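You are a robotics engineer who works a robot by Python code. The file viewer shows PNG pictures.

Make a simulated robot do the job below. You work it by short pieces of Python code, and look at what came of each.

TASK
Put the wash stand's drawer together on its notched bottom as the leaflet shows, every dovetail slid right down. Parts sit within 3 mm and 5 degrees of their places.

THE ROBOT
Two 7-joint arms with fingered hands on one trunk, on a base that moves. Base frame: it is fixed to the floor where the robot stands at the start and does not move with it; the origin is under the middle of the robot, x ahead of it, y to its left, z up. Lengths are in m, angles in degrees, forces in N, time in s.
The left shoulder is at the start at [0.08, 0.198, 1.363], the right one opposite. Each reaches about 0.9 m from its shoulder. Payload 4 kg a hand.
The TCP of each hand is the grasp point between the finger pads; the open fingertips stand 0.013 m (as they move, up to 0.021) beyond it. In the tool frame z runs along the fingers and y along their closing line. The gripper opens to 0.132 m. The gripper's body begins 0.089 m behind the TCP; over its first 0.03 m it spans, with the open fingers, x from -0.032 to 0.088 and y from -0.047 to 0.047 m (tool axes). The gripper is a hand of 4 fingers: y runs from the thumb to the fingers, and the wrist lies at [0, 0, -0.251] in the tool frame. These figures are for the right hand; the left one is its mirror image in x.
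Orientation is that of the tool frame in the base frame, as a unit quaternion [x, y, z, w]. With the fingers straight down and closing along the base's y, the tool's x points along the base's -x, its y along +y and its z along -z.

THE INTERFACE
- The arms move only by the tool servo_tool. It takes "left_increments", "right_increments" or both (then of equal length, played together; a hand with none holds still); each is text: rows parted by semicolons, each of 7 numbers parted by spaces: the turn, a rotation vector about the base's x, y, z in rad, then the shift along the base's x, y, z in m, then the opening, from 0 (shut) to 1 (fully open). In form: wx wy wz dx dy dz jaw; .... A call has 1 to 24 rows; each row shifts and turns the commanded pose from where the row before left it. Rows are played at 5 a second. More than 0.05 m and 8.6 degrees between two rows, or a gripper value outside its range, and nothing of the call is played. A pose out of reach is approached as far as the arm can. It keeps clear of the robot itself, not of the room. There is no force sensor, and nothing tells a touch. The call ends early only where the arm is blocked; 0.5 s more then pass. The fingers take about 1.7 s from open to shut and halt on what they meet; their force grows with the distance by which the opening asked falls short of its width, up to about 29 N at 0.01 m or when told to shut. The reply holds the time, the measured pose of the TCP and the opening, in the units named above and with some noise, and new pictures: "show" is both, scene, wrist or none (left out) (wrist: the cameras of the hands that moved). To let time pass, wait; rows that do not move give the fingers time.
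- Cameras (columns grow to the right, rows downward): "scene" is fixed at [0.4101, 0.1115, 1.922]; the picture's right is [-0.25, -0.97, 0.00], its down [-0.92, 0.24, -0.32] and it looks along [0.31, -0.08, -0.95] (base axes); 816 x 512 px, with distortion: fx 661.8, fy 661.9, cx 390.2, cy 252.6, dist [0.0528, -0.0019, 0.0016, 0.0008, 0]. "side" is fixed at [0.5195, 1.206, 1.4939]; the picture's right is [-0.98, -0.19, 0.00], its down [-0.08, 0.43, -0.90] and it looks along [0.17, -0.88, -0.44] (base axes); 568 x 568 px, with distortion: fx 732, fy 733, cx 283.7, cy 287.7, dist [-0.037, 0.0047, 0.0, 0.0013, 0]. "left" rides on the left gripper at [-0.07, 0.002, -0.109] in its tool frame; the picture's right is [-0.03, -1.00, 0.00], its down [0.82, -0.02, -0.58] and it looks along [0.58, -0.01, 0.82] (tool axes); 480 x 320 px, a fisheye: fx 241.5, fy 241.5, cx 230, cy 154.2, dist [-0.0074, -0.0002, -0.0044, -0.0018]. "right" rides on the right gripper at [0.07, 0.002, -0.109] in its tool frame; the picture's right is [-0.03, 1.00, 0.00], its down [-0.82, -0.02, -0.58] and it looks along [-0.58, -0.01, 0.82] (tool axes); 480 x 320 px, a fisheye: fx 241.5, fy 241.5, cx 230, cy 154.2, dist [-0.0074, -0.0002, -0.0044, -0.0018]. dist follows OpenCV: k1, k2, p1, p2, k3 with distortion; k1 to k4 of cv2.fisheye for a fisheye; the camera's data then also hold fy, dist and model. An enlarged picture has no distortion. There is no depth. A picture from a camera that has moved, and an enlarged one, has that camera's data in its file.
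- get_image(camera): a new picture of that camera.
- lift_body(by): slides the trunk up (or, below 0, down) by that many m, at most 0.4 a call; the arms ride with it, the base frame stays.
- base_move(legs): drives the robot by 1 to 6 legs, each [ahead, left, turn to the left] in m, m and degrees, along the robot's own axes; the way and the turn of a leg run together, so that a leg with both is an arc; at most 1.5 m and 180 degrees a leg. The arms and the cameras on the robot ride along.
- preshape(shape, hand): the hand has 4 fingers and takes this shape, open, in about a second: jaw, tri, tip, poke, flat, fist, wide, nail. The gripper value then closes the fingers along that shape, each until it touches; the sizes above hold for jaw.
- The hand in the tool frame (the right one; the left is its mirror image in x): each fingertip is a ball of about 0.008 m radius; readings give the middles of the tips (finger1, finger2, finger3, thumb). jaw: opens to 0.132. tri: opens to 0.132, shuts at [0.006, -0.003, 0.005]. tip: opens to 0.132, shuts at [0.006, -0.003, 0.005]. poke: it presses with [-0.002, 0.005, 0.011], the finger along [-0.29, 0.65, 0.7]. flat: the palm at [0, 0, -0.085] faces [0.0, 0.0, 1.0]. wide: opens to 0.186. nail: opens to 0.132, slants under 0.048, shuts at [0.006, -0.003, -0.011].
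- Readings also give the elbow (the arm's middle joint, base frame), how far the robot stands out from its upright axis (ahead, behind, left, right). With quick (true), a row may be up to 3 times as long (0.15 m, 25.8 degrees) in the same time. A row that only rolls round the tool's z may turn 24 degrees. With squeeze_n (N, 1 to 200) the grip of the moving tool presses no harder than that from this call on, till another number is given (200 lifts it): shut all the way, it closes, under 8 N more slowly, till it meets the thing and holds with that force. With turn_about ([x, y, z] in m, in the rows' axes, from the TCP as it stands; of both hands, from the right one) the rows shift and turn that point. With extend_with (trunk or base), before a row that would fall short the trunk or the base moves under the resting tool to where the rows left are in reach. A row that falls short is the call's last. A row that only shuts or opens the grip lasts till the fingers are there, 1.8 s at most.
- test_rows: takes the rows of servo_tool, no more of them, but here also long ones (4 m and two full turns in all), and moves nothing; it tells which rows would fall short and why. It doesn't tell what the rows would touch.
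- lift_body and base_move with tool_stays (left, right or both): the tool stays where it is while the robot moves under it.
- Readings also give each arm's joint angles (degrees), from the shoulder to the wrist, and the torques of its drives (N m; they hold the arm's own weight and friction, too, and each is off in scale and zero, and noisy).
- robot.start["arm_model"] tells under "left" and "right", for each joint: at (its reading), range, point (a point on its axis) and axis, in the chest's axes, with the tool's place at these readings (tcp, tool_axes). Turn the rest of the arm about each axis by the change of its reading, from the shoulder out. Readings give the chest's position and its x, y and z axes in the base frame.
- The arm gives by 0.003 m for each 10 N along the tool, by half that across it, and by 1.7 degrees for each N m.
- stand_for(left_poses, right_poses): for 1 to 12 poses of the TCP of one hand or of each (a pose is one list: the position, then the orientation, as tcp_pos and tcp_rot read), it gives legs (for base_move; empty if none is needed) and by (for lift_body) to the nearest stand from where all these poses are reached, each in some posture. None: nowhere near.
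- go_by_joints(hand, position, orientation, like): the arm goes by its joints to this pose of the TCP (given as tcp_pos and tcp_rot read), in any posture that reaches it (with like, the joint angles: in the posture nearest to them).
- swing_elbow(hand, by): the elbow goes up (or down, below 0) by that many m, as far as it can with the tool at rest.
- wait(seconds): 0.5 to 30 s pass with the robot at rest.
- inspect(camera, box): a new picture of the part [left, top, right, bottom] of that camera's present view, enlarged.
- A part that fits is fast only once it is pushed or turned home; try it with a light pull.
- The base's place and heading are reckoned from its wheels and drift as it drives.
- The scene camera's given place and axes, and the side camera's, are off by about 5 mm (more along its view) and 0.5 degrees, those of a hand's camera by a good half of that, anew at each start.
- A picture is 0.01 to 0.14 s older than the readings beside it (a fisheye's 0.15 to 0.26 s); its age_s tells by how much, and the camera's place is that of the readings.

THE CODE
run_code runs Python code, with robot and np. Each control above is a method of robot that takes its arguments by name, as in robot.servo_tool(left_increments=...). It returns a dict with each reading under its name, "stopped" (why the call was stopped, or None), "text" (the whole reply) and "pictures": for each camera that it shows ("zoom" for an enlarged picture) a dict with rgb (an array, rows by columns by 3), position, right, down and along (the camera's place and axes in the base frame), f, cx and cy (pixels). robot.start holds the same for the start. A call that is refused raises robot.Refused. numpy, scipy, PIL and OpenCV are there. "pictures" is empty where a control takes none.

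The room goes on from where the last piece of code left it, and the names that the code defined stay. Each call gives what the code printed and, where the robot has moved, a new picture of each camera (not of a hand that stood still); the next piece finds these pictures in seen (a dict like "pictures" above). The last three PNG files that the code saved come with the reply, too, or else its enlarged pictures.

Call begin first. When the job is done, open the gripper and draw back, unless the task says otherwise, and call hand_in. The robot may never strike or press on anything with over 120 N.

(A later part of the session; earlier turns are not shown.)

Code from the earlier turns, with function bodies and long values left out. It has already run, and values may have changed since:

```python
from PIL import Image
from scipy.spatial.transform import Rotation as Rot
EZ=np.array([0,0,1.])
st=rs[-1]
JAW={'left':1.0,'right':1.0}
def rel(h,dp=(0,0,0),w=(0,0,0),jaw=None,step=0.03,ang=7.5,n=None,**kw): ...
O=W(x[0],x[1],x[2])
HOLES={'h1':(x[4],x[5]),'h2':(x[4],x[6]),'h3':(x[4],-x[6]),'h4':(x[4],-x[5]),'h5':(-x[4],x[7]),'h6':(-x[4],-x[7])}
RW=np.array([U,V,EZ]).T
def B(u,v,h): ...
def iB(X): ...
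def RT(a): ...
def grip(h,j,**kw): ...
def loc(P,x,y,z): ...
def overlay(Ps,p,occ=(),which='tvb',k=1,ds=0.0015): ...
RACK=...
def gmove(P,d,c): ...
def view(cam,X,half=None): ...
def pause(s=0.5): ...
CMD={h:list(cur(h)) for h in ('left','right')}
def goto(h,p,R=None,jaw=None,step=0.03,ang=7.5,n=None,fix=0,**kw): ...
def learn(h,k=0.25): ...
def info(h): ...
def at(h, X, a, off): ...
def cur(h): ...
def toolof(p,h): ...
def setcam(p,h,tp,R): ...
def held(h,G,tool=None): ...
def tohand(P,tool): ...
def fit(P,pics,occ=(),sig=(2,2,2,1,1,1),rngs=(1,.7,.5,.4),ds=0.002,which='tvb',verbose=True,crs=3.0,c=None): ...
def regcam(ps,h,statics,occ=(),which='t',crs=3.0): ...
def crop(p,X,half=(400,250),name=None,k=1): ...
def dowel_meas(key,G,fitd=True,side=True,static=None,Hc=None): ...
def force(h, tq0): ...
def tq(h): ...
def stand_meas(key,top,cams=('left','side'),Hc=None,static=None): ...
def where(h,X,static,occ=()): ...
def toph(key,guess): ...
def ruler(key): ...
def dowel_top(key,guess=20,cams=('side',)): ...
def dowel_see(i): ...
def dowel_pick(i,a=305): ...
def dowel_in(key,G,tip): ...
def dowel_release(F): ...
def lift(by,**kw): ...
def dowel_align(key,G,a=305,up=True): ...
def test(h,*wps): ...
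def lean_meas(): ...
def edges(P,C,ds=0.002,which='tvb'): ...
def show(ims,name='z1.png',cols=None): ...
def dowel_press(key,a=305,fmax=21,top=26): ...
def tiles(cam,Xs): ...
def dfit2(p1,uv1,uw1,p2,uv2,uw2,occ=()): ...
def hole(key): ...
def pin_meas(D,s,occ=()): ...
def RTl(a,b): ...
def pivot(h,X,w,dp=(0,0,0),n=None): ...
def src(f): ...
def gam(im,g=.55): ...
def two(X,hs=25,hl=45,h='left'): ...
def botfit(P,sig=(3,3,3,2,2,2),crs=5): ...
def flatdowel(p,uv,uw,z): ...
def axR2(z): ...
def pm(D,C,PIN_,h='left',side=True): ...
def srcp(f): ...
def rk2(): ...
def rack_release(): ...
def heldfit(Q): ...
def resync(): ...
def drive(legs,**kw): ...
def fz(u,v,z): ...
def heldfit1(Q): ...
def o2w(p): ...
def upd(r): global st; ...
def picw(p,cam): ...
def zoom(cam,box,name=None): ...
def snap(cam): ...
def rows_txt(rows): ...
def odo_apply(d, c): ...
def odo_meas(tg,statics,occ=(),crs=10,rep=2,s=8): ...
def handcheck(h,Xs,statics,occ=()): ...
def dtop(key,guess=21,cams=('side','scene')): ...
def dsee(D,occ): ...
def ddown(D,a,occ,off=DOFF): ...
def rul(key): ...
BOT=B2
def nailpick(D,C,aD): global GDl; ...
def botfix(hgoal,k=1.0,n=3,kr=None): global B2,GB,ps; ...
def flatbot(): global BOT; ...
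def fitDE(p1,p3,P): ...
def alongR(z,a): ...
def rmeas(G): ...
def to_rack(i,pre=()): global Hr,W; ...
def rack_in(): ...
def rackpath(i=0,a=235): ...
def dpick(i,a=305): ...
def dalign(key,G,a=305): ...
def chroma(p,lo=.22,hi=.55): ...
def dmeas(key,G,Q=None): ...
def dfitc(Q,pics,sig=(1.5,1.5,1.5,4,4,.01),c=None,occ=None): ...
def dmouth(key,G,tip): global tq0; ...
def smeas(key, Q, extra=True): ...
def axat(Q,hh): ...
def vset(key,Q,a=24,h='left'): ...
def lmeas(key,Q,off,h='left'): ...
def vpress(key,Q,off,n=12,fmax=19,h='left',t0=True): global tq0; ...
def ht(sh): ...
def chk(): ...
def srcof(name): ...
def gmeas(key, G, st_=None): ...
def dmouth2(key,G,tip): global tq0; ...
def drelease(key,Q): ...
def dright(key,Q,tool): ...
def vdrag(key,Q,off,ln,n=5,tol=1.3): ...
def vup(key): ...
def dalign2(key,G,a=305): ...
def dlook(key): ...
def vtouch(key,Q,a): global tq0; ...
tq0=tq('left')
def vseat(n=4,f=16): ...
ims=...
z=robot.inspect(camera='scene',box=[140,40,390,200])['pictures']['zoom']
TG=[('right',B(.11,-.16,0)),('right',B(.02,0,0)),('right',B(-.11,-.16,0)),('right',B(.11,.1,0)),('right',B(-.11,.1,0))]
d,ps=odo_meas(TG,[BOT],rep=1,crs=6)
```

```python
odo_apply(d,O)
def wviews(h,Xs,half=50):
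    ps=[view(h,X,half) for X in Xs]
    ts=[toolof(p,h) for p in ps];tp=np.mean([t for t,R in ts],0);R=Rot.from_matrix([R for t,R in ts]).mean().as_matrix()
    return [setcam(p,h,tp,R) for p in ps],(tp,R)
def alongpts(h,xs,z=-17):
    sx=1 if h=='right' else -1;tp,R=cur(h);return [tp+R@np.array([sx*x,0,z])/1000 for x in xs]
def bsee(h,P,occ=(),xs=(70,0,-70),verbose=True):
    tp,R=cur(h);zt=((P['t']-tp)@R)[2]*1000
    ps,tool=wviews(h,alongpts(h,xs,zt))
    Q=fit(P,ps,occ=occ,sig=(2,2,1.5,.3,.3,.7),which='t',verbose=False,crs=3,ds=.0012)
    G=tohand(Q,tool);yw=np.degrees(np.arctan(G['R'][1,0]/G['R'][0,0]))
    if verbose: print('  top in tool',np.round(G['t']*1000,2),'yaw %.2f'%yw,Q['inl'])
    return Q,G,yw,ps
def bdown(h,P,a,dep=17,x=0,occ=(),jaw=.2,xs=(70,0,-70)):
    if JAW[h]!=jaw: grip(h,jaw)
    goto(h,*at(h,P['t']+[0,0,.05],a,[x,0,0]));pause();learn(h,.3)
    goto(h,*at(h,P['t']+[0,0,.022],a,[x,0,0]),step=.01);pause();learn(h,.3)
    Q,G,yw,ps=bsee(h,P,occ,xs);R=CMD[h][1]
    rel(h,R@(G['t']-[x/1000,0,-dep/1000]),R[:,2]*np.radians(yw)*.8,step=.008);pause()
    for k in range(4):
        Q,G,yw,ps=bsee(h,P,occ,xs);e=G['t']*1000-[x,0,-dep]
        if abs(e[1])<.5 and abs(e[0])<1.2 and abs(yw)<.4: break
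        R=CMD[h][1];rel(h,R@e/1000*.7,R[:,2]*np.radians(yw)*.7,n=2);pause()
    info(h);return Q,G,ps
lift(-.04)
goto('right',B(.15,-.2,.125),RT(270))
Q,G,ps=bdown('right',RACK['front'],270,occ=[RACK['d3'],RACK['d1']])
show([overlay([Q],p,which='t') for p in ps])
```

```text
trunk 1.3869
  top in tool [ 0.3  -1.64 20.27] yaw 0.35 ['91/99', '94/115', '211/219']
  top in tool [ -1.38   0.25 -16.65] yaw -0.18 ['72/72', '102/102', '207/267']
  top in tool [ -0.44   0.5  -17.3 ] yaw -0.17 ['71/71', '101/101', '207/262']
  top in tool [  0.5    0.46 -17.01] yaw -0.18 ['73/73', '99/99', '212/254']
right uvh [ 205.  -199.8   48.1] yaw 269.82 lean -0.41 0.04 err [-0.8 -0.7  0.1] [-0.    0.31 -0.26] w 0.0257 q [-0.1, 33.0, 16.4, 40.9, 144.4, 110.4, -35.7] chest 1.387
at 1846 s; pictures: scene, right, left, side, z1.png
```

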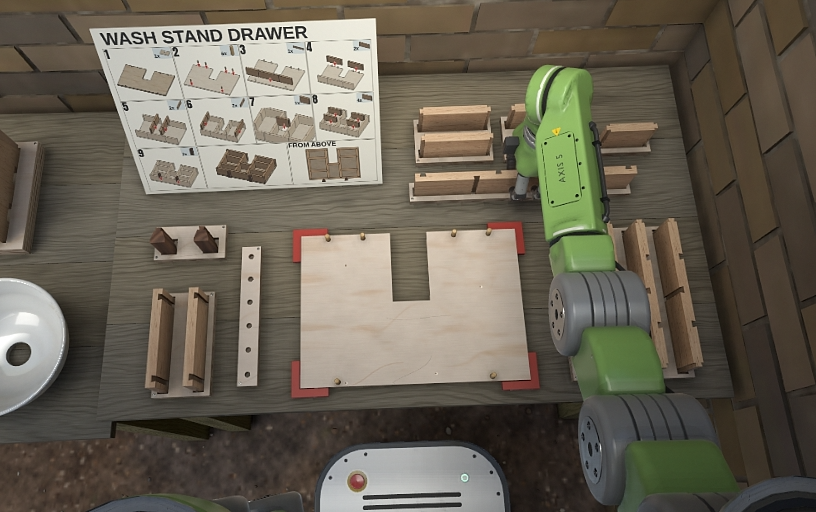

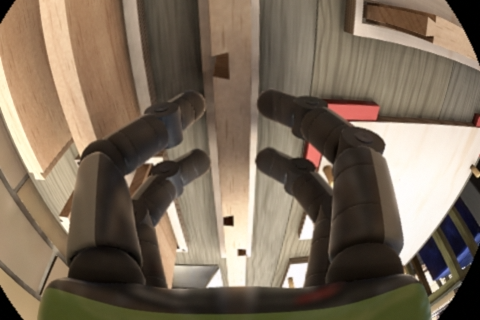

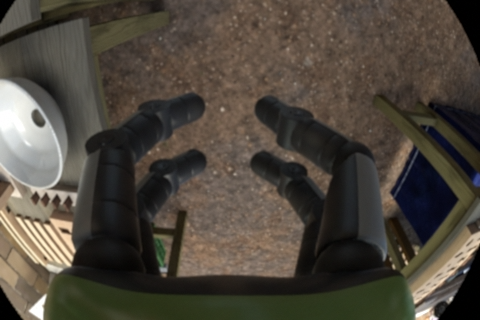

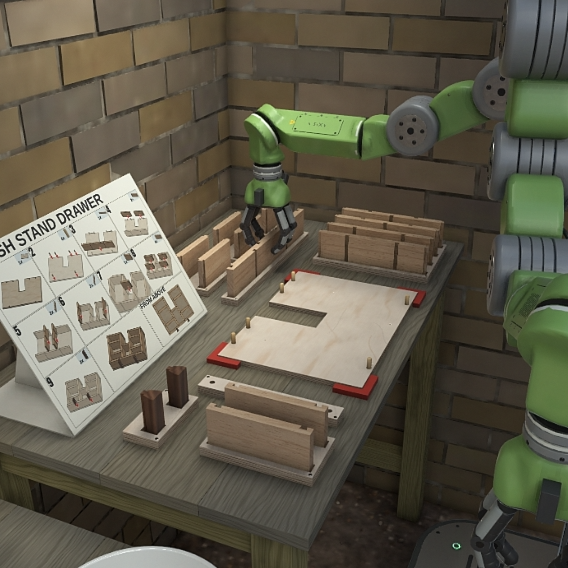

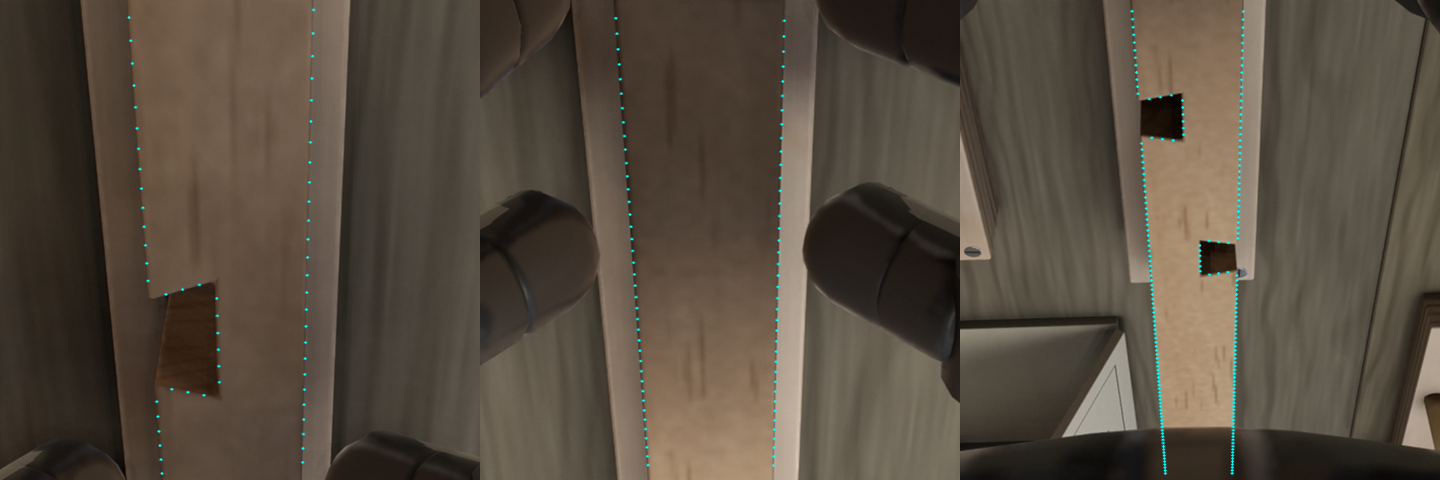

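```python
def bgrab(h,P,sq=200,up=.03):
    grip(h,0,squeeze_n=sq);pause();print('w',st[h+'_width'],np.round(np.array(st[h+'_fingertips'])*1000,1).tolist())
    t0=tq(h);rel(h,EZ*.012,step=.003);pause();print('F',np.round(force(h,t0),1))
    rel(h,EZ*(up-.012),step=.008);pause()
    P=dict(P);P['t']=P['t']+EZ*up;return P
P=bgrab('right',Q)
Q,G,yw,ps=bsee('right',P);print(np.round(np.array(st['right_fingertips'])*1000,1).tolist())
pp=[view('side',loc(Q,-170,0,-35),60),view('scene',loc(Q,-150,0,-35),80)]
show([overlay([Q],p) for p in ps+pp],cols=3)
```

```text
w 0.0108 [[17.9, 12.9, 4.8], [-18.6, 12.8, 5.4], [-18.0, -12.1, 3.4], [18.8, -12.1, 4.2]]
F [ 0.2  0.1 -0.2]
  top in tool [  0.73   0.75 -18.61] yaw 0.14 ['71/71', '101/101', '211/267']
[[17.9, 12.9, 4.8], [-18.6, 12.8, 5.4], [-18.0, -12.1, 3.4], [19.3, -11.5, 4.1]]
at 1852 s; pictures: scene, right, side, z1.png
```

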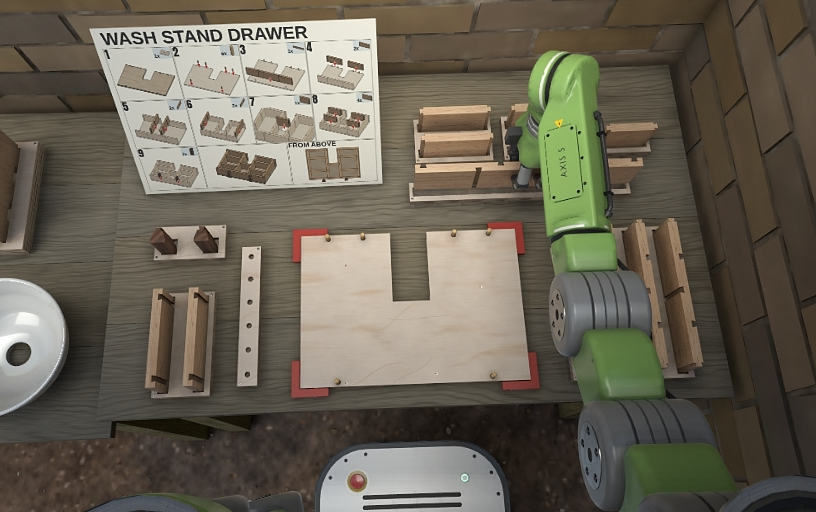

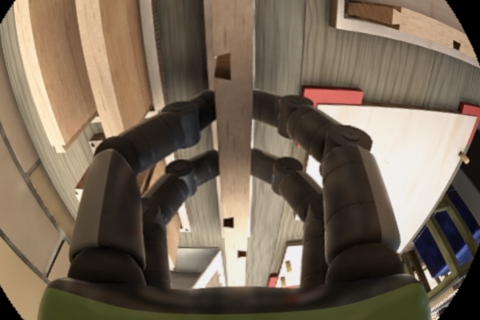

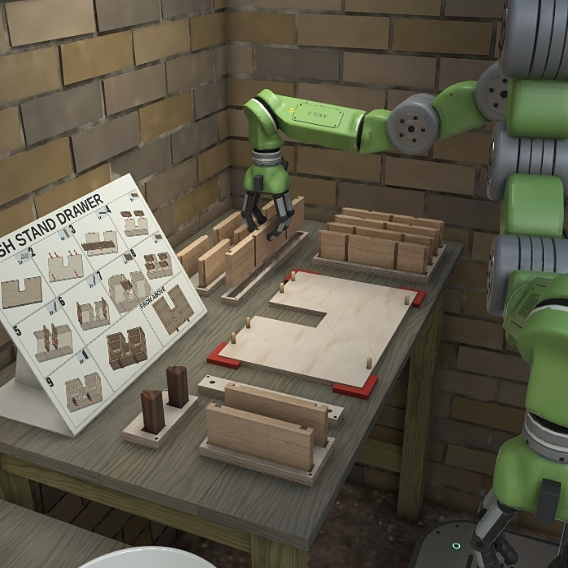

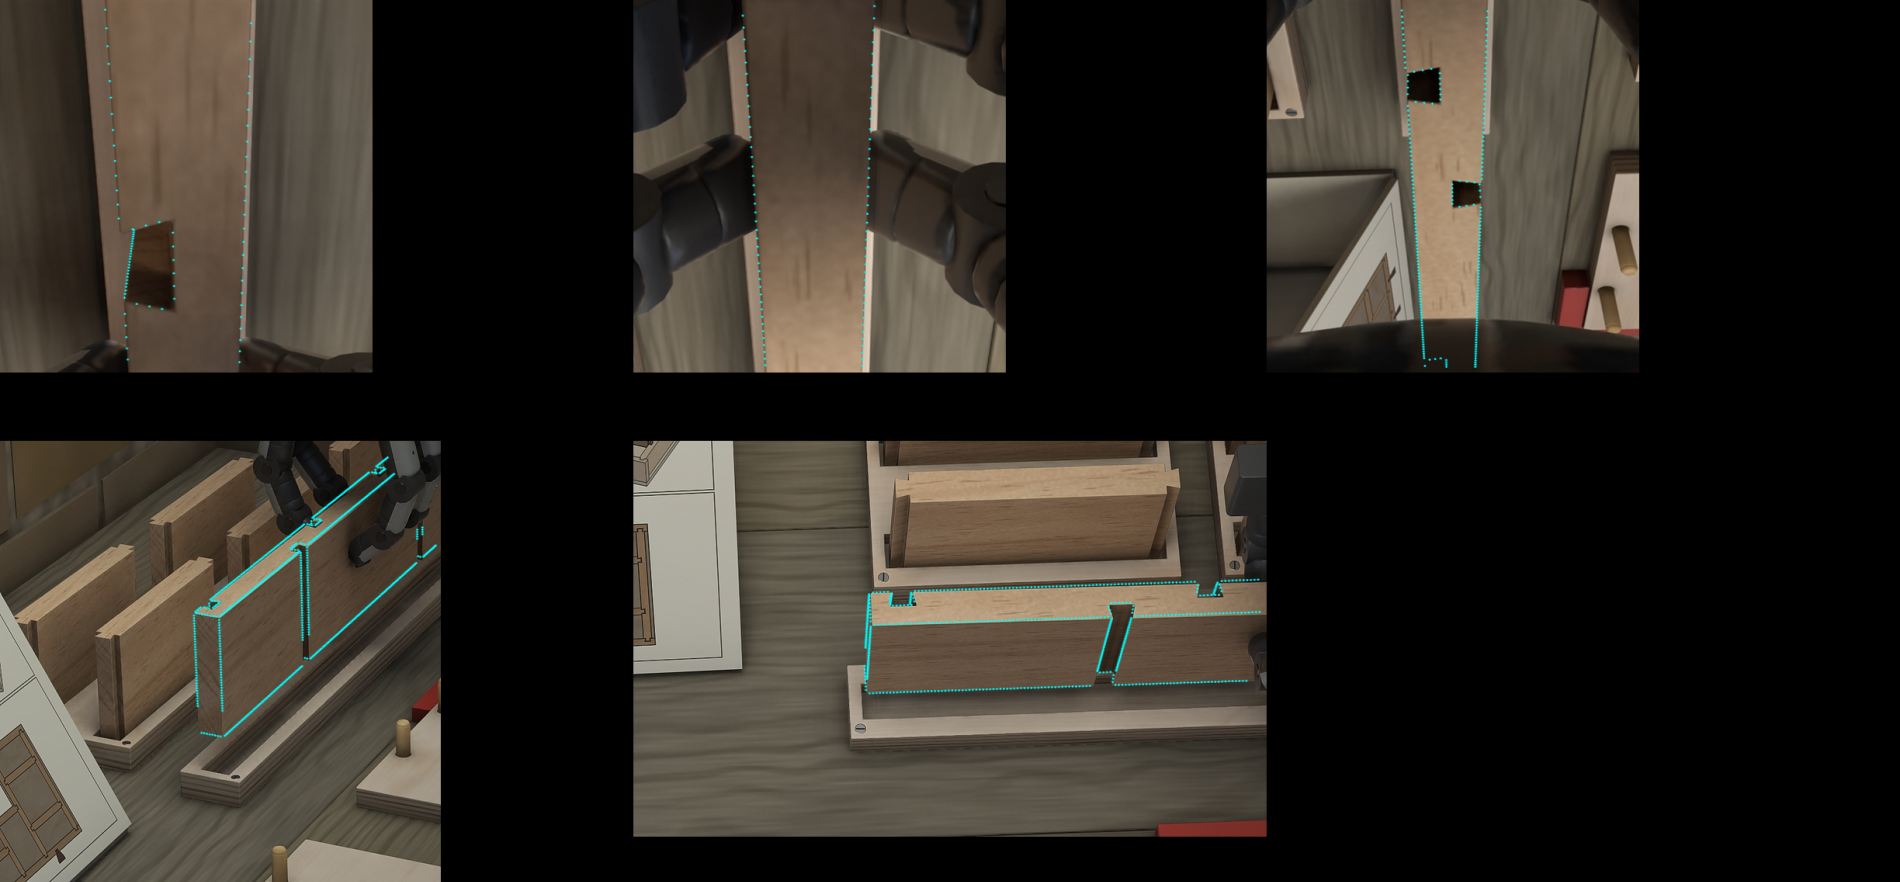

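```python
rel('right',EZ*.06,step=.015)
goto('right',B(.10,-.10,.138),RT(270),step=.02);goto('right',B(-.04,0,.138),RT(270),step=.02);goto('right',B(-.04,0,.11),RT(270),step=.02);pause();info('right')
drive([[-.085,0,0]]);info('right')
P=held('right',G)
def fviews(P,L,cams=('scene','side')):
    ps=[]
    if 'scene' in cams: ps+=[view('scene',loc(P,x,0,-25)) for x in ((-L,L) if L>45 else (0,))]
    if 'side' in cams: ps+=[view('side',loc(P,x,0,-35)) for x in ((-L,L) if L>45 else (0,))]
    return ps
ps=fviews(P,140)
Q=fit(P,ps,occ=[BOT],sig=(2,2,2,1.5,1,1),crs=4)
show([overlay([Q,BOT],p) for p in ps],cols=2)
```

```text
right uvh [-41.4  -1.4 111.5] yaw 269.82 lean -0.23 -0.11 err [-1.4 -1.4  1.5] [-0.11  0.23 -0.18] w 0.0109 q [-33.4, -21.6, 55.7, 77.6, 121.5, 146.0, -25.2] chest 1.388
base [0.173, 0.1156, -12.2] [-0.5041  0.0013  0.558 ] out [0.437, 0.275, 0.659, 0.31]
right uvh [-124.6   -1.   109.5] yaw 270.07 lean -0.23 -0.11 err [ 0.1  0.1 -0.1] [0. 0. 0.] w 0.0109 q [-33.4, -21.5, 55.6, 77.6, 121.6, 146.0, -25.2] chest 1.3887
front top uvh [-124.45   -1.59  127.66] yaw -90.34 zlean(u,v) -0.44 0.12 | sd [0.02 0.04 0.06] [0.03 0.02 0.01] | in ['244/319', '103/117', '350/410', '291/328']
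at 1863 s; pictures: scene, right, left, side, z1.png
```

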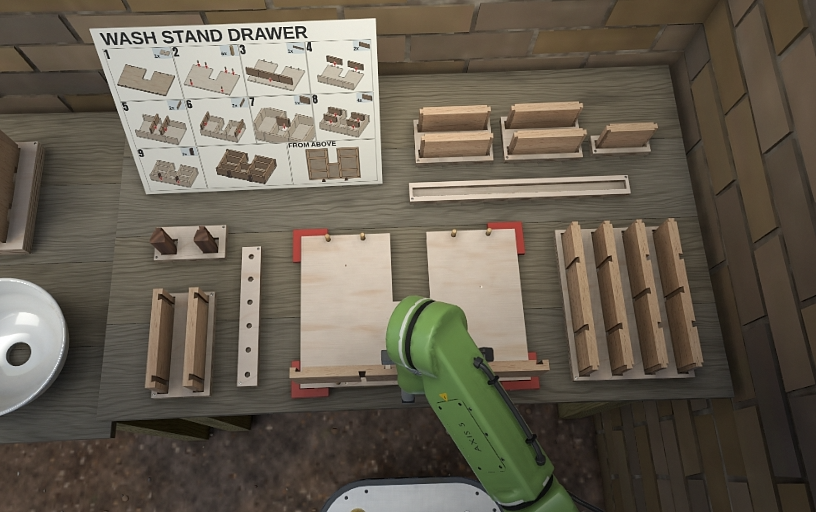

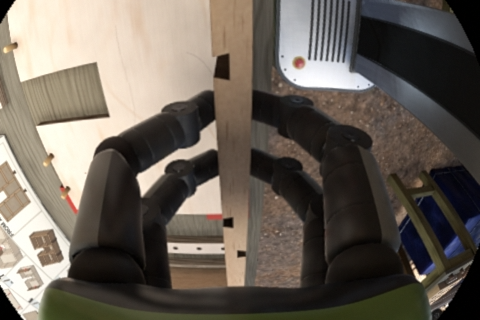

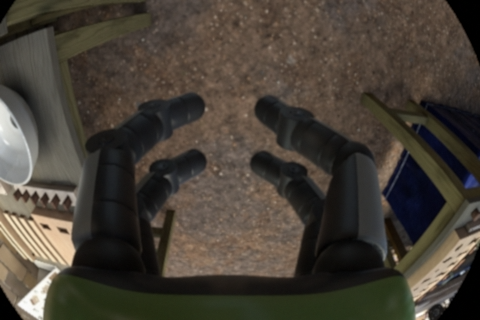

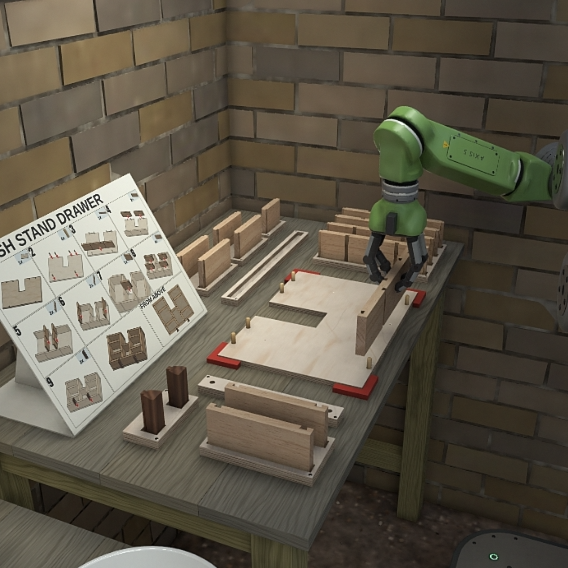

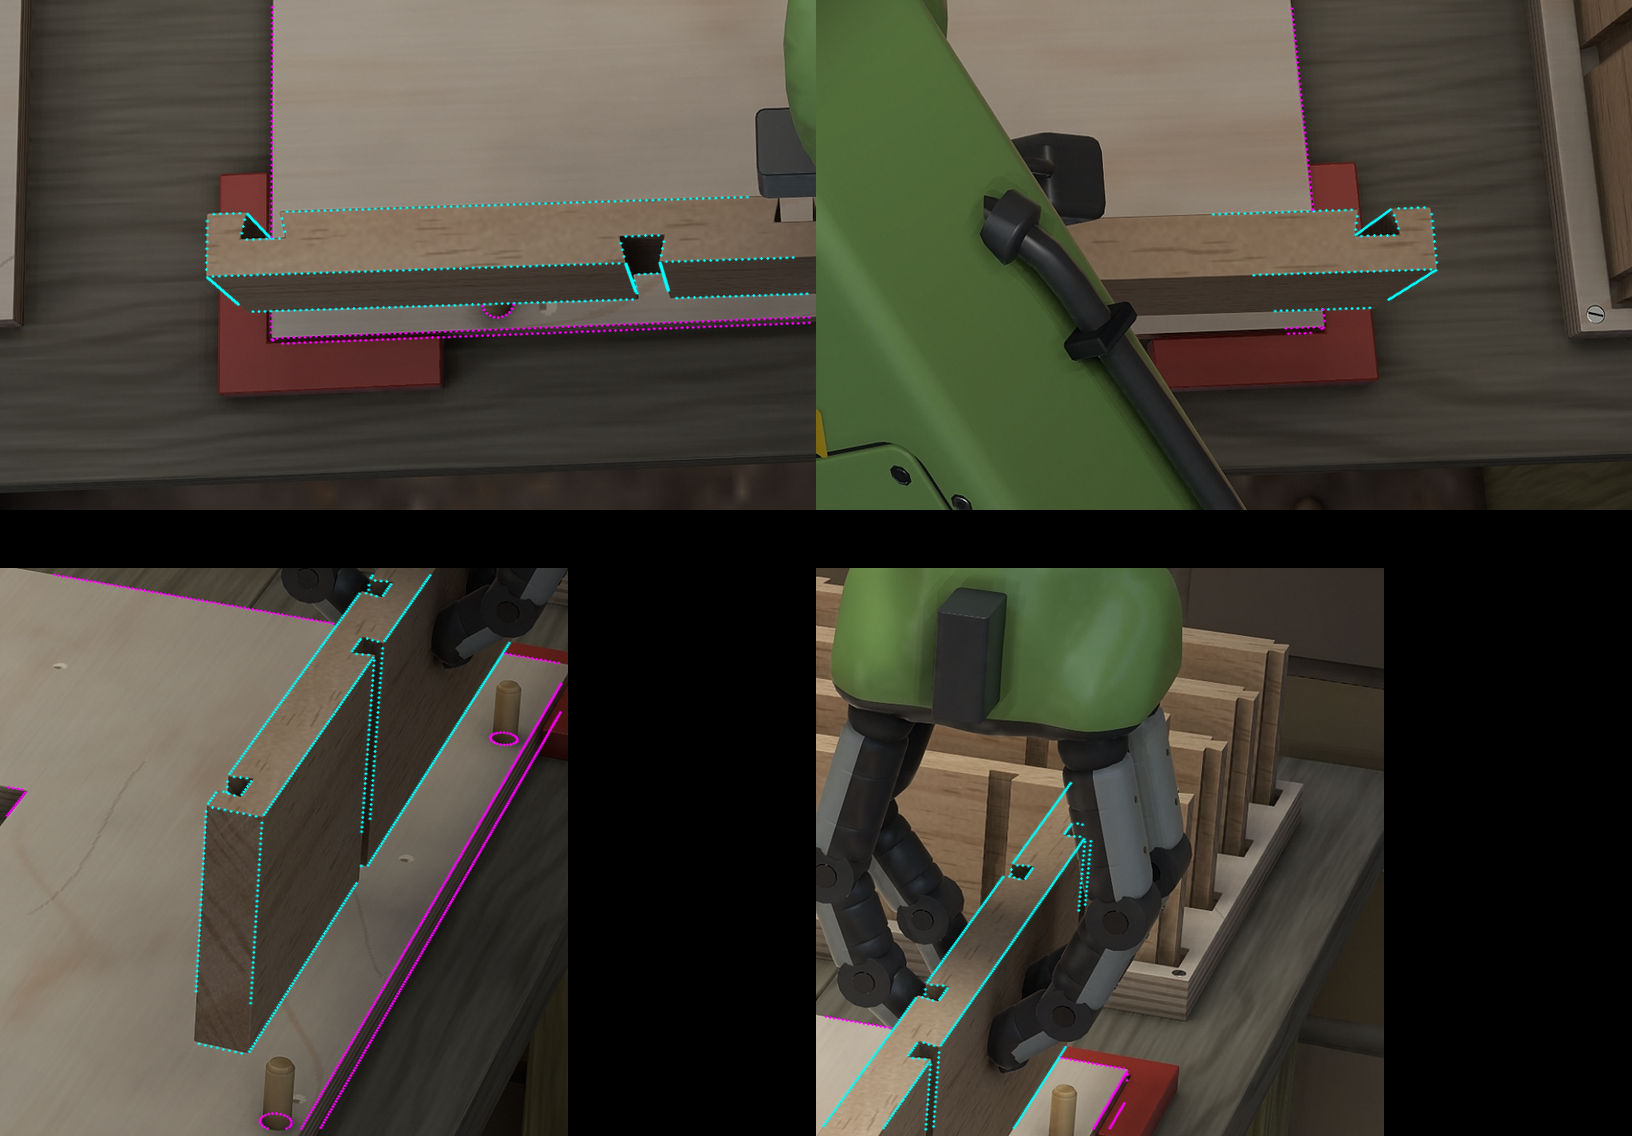

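```python
def tgt(sh,u,v,a,base=None):
    base=BOT if base is None else base
    return dict(sh=sh,t=loc(base,u,v,70),R=base['R']@Rot.from_euler('z',a,degrees=True).as_matrix())
def berr(Q,T,L,verbose=True):
    e=[(loc(Q,x,0,-70)-loc(T,x,0,-70))@RW*1000 for x in (-L,L)];w=np.degrees(Rot.from_matrix(Q['R']@T['R'].T).as_rotvec()@RW)
    if verbose: print('  foot at',np.round(iB(loc(T,-L,0,0))[:2]*1000),np.round(e[0],2),' at',np.round(iB(loc(T,L,0,0))[:2]*1000),np.round(e[1],2),'rot uvh',np.round(w,2),Q.get('inl'))
    return np.array(e),w
def bfix(h,Q,T,dz,k=1.,kr=1.,kz=1.,n=None,step=.008,wmin=0):
    w=Rot.from_matrix(T['R']@Q['R'].T).as_rotvec()*kr;wb=w@RW;wb[abs(wb)<np.radians(wmin)]=0;w=RW@wb
    c=loc(Q,0,0,-70);e=(loc(T,0,0,-70+dz)-c)@RW*[k,k,kz]
    p0=CMD[h][0];dp=Rot.from_rotvec(w).as_matrix()@(p0-c)+c-p0+RW@e
    rel(h,dp,w,n=n or max(2,int(np.ceil(np.linalg.norm(dp)/step))));pause()
    return gmove(Q,np.r_[e,w@RW],c)
def fmeas(P,L,occ,sig=(1.5,1.5,1.5,1.2,1.2,1),extra=()):
    ps=fviews(P,L)+list(extra);Q=fit(P,ps,occ=occ,sig=sig,crs=3,verbose=False);return Q,ps
T=tgt('front',-122.5,0,-90)
Q=bfix('right',Q,T,27)
for k in range(5):
    Q,ps=fmeas(Q,140,[BOT]);e,w=berr(Q,T,125)
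    if abs(e[:,:2]).max()<.5 and abs(w[1])<.4 and e[:,2].mean()<25: break
    Q=bfix('right',Q,T,23.5,k=.7,kr=.7,wmin=.08)
show([overlay([Q,BOT],p) for p in ps],cols=2)
```

```text
foot at [-122.  125.] [ 0.39  0.57 27.98]  at [-122. -125.] [-0.13  0.57 26.97] rot uvh [ 0.23 -0.04 -0.12] ['267/339', '84/110', '373/409', '280/323']
  foot at [-122.  125.] [ 0.36 -1.43 22.6 ]  at [-122. -125.] [-0.08 -1.43 24.13] rot uvh [-0.35  0.03 -0.1 ] ['256/320', '95/117', '375/406', '280/322']
  foot at [-122.  125.] [ 0.06  0.03 23.33]  at [-122. -125.] [-0.39  0.03 22.97] rot uvh [ 0.08  0.06 -0.1 ] ['246/320', '91/117', '378/410', '277/315']
at 1867 s; pictures: scene, right, side, z1.png
```

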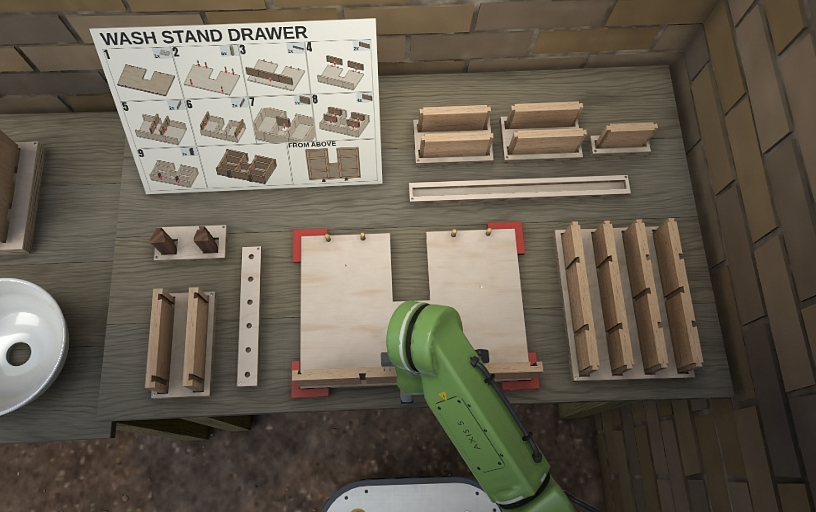

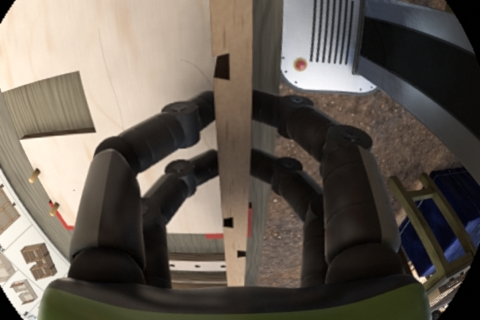

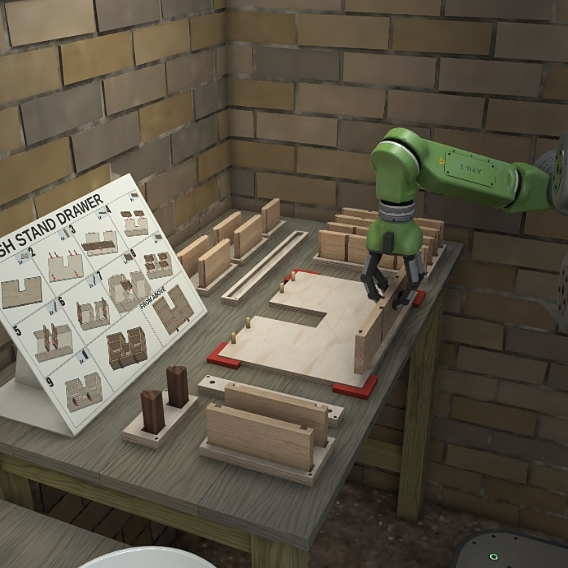

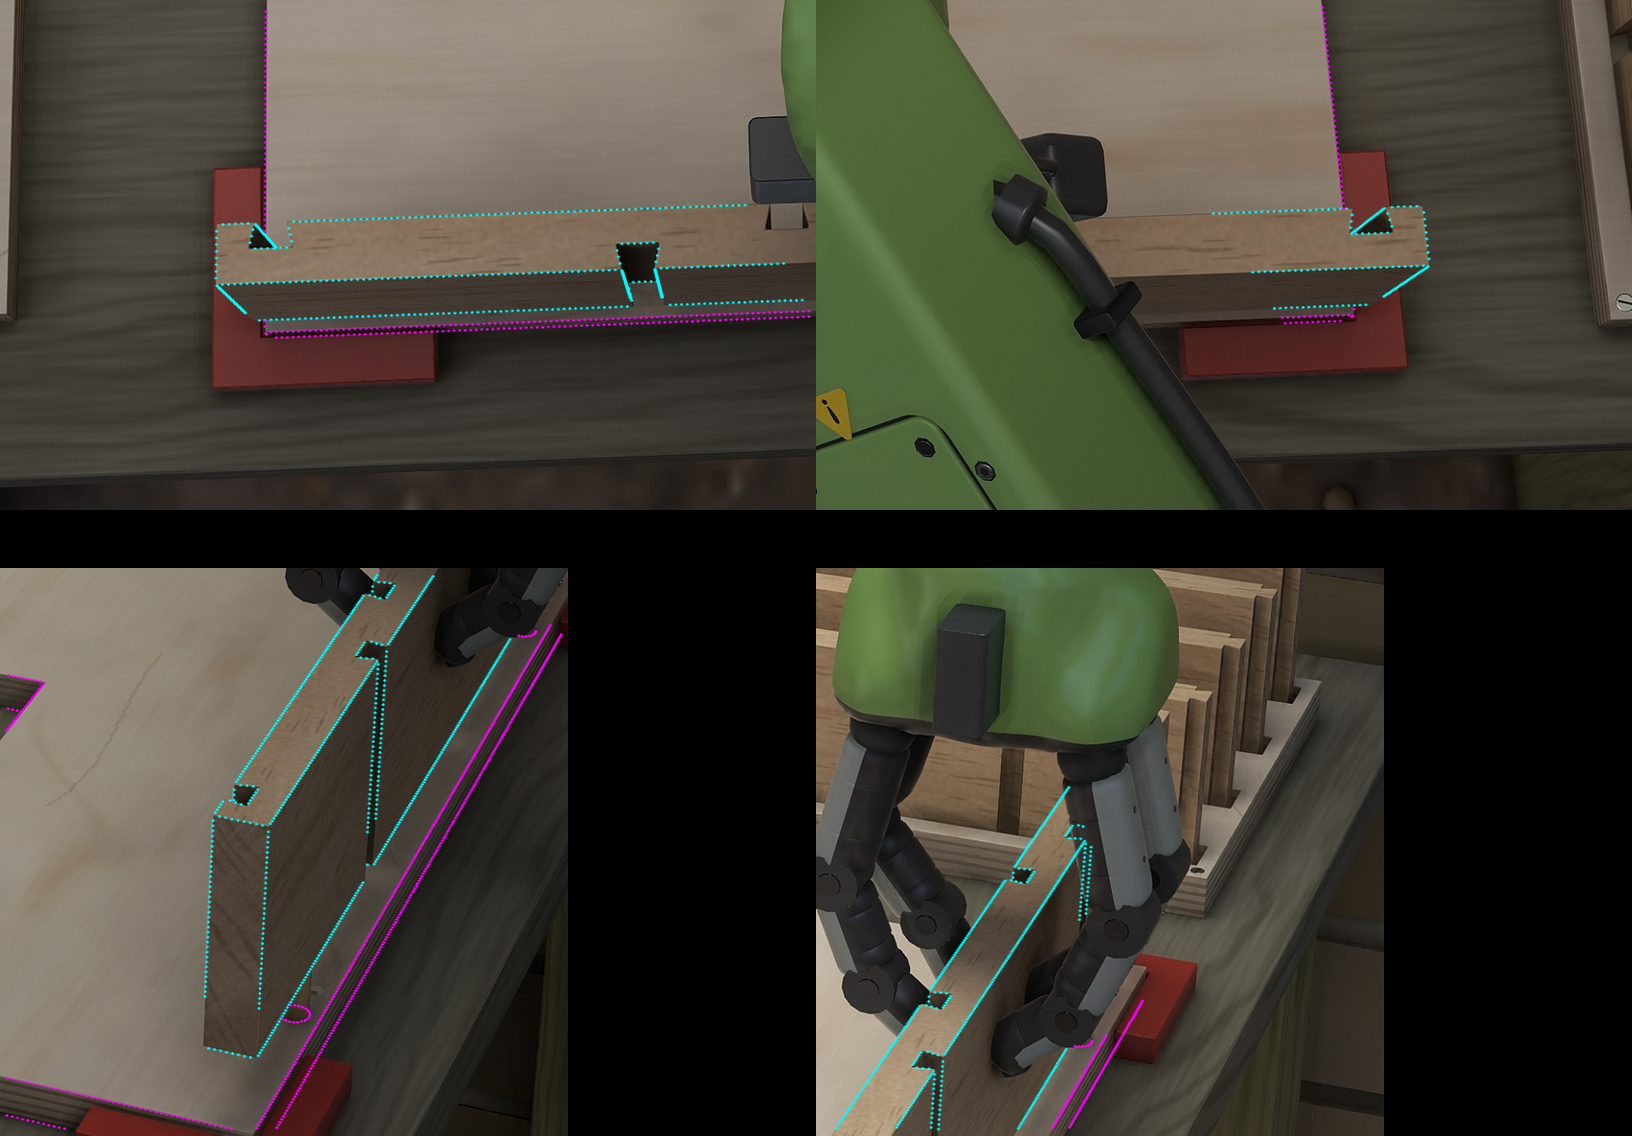

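```python
def bpush(h,Q,T,Lf,L,occ,n=8,st_=1.5,fmax=12,t0=True,meas=None):
    global tq0
    if t0: tq0=tq(h)
    for k in range(n):
        rel(h,-EZ*st_/1000,n=2);pause();F=force(h,tq0);Q=dict(Q);Q['t']=Q['t']-EZ*st_/2000
        Q,ps=(meas or fmeas)(Q,Lf,occ);print('F',np.round(F,1),end='');e,w=berr(Q,T,L)
        if F[2]>fmax or abs(w[:2]).max()>1.3 or e[:,2].max()<.4: break
    return Q,ps,e,w,F
Q,ps,e,w,F=bpush('right',Q,T,140,125,[BOT],n=8,fmax=12)
print(np.round(np.array(st['right_fingertips'])*1000,1).tolist());show([overlay([Q,BOT],p) for p in ps[2:]],cols=2)
```

```text
F [ 0.2  0.6 -0.4]  foot at [-122.  125.] [-0.3   0.01 22.22]  at [-122. -125.] [-0.75  0.01 21.86] rot uvh [ 0.08  0.06 -0.1 ] ['256/330', '91/114', '378/409', '275/313']
F [0.  0.2 0. ]  foot at [-122.  125.] [-0.15  0.85 19.59]  at [-122. -125.] [-0.58  0.86 19.2 ] rot uvh [ 0.09  0.07 -0.1 ] ['253/328', '91/113', '378/415', '273/313']
F [ 0.2  0.2 -0.1]  foot at [-122.  125.] [-0.75  0.72 18.34]  at [-122. -125.] [-1.08  0.72 18.05] rot uvh [ 0.07  0.1  -0.08] ['275/330', '88/113', '376/410', '269/310']
F [0.4 0.2 0. ]  foot at [-122.  125.] [-0.56  0.44 16.74]  at [-122. -125.] [-0.45  0.44 16.61] rot uvh [ 0.03 -0.04  0.03] ['272/321', '93/116', '372/409', '275/318']
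F [0.4 0.  0. ]  foot at [-122.  125.] [-0.51  0.23 14.72]  at [-122. -125.] [-0.45  0.23 14.82] rot uvh [-0.02 -0.07  0.01] ['269/322', '91/116', '380/410', '266/311']
F [ 1.   0.3 -0.1]  foot at [-122.  125.] [-0.5   0.12 13.61]  at [-122. -125.] [-0.45  0.12 13.75] rot uvh [-0.03 -0.25  0.01] ['284/325', '93/115', '372/410', '273/312']
F [-0.   0.1 -0. ]  foot at [-122.  125.] [-0.5   0.23 12.53]  at [-122. -125.] [-0.08  0.23 12.4 ] rot uvh [0.03 0.22 0.1 ] ['278/325', '91/116', '351/406', '266/307']
F [0.1 0.1 0.1]  foot at [-122.  125.] [-0.46  0.51  9.87]  at [-122. -125.] [-0.3   0.51  9.72] rot uvh [0.04 0.18 0.04] ['294/335', '89/113', '333/415', '256/304']
[[18.7, 12.7, 4.2], [-18.4, 12.1, 4.3], [-18.0, -12.1, 3.4], [18.6, -12.3, 3.7]]
at 1877 s; pictures: scene, right, side, z1.png
```

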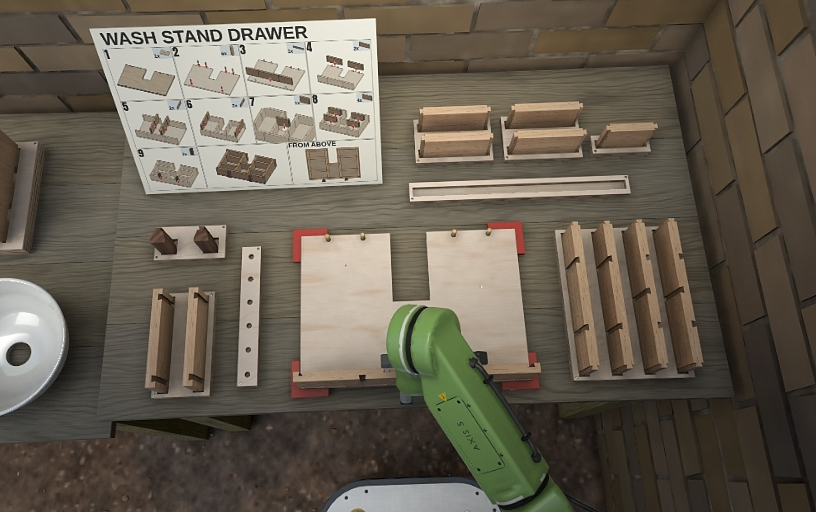

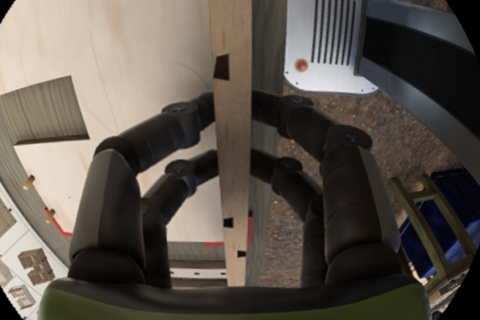

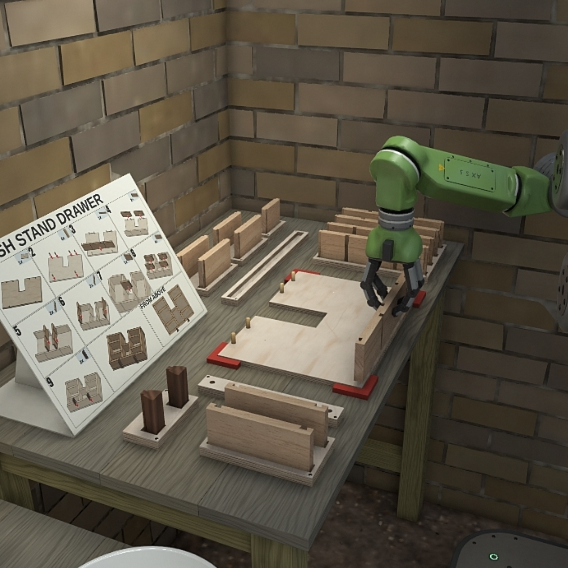

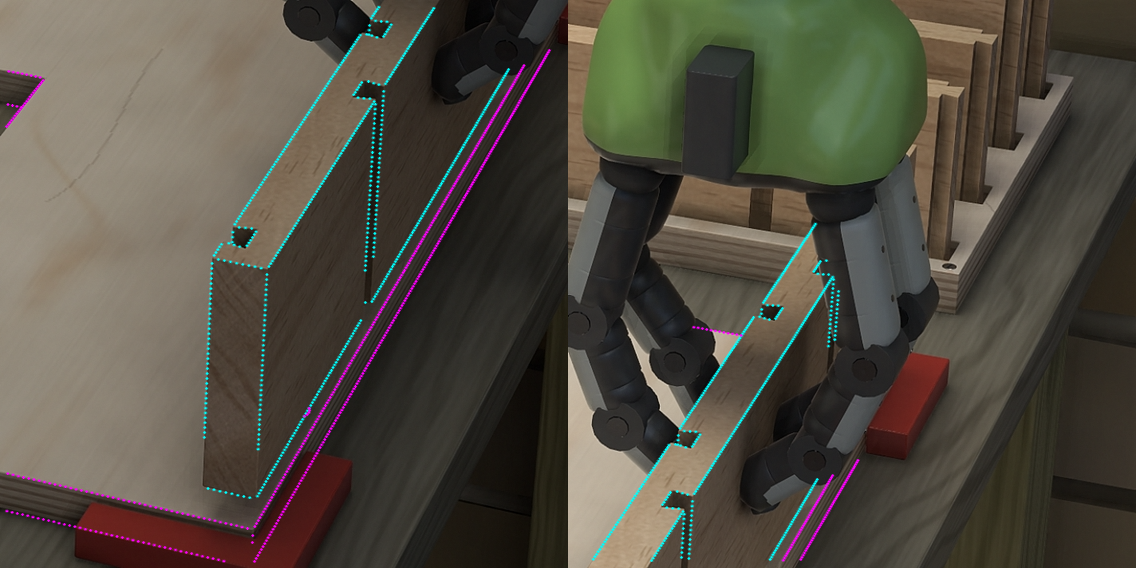

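```python
Q,ps,e,w,F=bpush('right',Q,T,140,125,[BOT],n=9,fmax=18,t0=False)
print(np.round(np.array(st['right_fingertips'])*1000,1).tolist());show([overlay([Q,BOT],p) for p in ps[2:]],cols=2)
```

```text
F [ 0.6 -0.4  0.1]  foot at [-122.  125.] [-0.06  0.32  8.6 ]  at [-122. -125.] [0.11 0.32 8.61] rot uvh [-0.    0.29  0.04] ['277/339', '90/113', '315/409', '250/308']
F [0.3 0.1 0.1]  foot at [-122.  125.] [-0.46  0.29  7.34]  at [-122. -125.] [-0.42  0.29  7.08] rot uvh [0.06 0.12 0.01] ['254/324', '95/115', '316/407', '255/311']
F [-0.3 -3.1  1.3]  foot at [-122.  125.] [-0.47  0.54  5.34]  at [-122. -125.] [-0.4   0.55  6.52] rot uvh [-0.27  0.14  0.02] ['246/320', '91/118', '324/409', '251/308']
F [ 0.1 -2.1  0.2]  foot at [-122.  125.] [-0.35  0.81  2.93]  at [-122. -125.] [-0.41  0.82  4.92] rot uvh [-0.46  0.48 -0.02] ['270/328', '90/114', '302/410', '230/299']
F [-0.2  0.2 -0.1]  foot at [-122.  125.] [-0.45  0.76  2.13]  at [-122. -125.] [-0.8   0.76  2.86] rot uvh [-0.17  1.03 -0.08] ['244/316', '78/114', '207/401', '227/307']
F [ 0.8 -2.   0.7]  foot at [-122.  125.] [0.02 0.8  0.29]  at [-122. -125.] [-0.7   0.8   1.25] rot uvh [-0.22  0.27 -0.17] ['241/321', '100/115', '307/406', '245/297']
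F [ 1.  -1.1  1.6]  foot at [-122.  125.] [0.   0.78 0.07]  at [-122. -125.] [-0.65  0.78  0.15] rot uvh [-0.02  0.   -0.15] ['249/322', '98/117', '303/401', '232/298']
[[18.7, 12.7, 4.2], [-18.4, 12.1, 4.3], [-17.6, -12.1, 3.8], [18.3, -11.6, 3.6]]
at 1885 s; pictures: scene, right, side, z1.png
```

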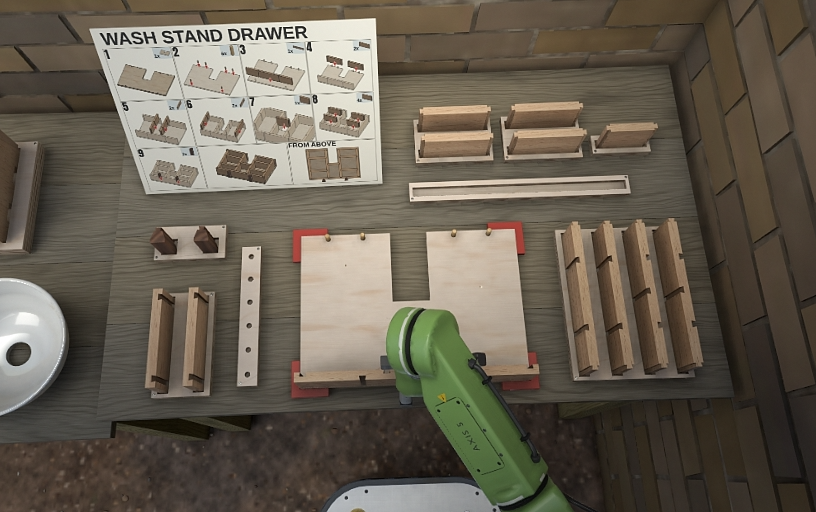

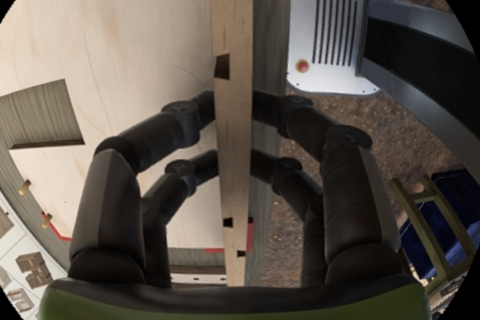

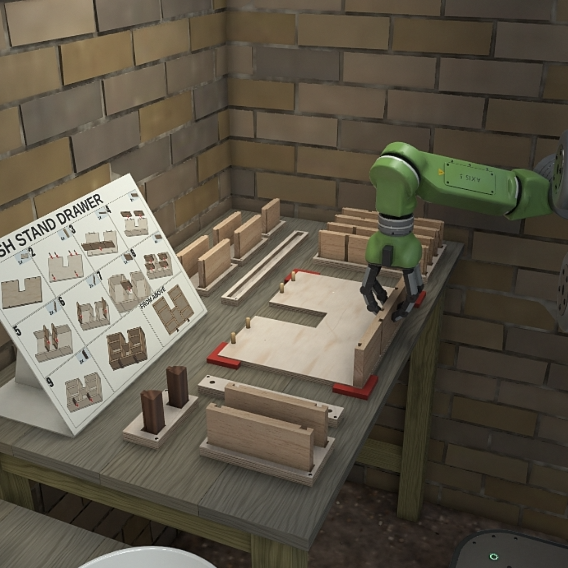

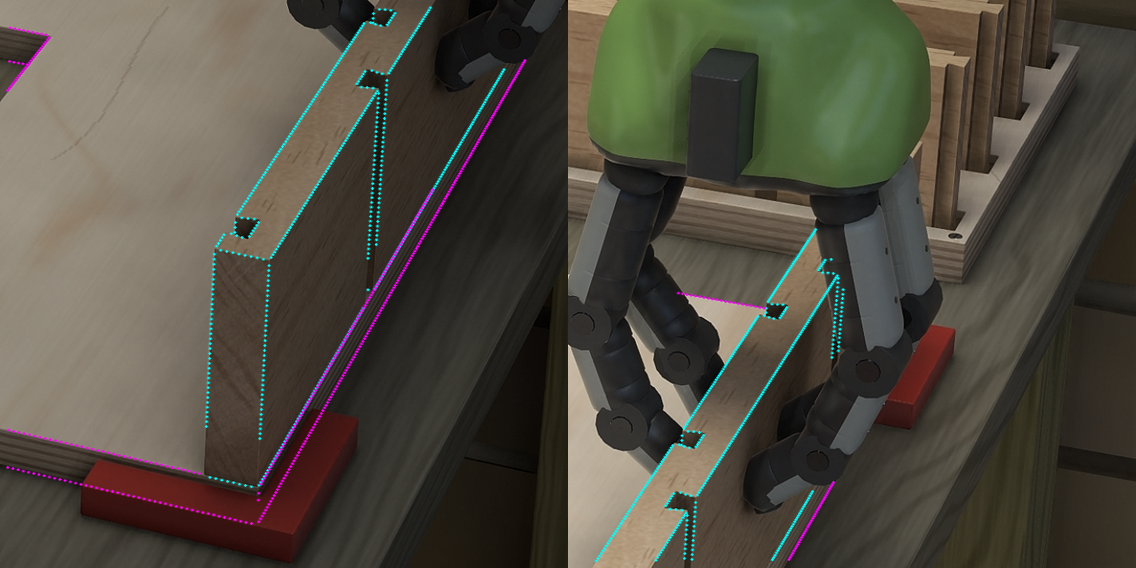

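```python
def bhome(h,f=12,n=5,s=1.2):
    tot=0
    for k in range(n):
        rel(h,-EZ*s/1000,n=2);tot+=s;pause();F=force(h,tq0);print('F',np.round(F,1))
        if F[2]>f: break
    return tot
def bopen(h,up=.04,jaw=.18):
    rel(h,jaw=.12,n=3);rel(h,jaw=jaw,n=3);pause();rel(h,EZ*.012,step=.004);rel(h,EZ*(up-.012),step=.012);pause()
tot=bhome('right');Q,ps=fmeas(Q,140,[BOT]);e,w=berr(Q,T,125)
rel('right',EZ*tot/1000*.8,n=3);pause();print(force('right',tq0))
bopen('right',.05,.2);Q,ps=fmeas(Q,140,[BOT]);e,w=berr(Q,T,125);ps=flatbot()
```

```text
F [ 0.8 -1.2  5.7]
F [ 0.8 -1.5  7.5]
F [-1.4 -2.   8.5]
F [-2.1 -3.5 12.9]
  foot at [-122.  125.] [0.14 0.79 0.06]  at [-122. -125.] [-0.54  0.79  0.13] rot uvh [-0.01  0.02 -0.15] ['240/321', '98/119', '341/402', '233/307']
[ 0.2204 -0.9196  4.4651]
  foot at [-122.  125.] [-0.13  0.79 -0.01]  at [-122. -125.] [-0.76  0.79 -0.24] rot uvh [ 0.05  0.23 -0.14] ['301/350', '81/97', '293/421', '298/347']
bottom top uvh [ 0.31 -0.1  -0.02] yaw -0.01 zlean(u,v) 0.01 0.01 | sd [0.02 0.02 0.03] [0.01 0.01 0.01] | in ['186/224', '192/218', '42/55', '205/233', '127/180', '187/225', '266/330']
at 1896 s; pictures: scene, right, side, 3984_zoom.png, 3985_zoom.png, 3986_zoom.png
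```

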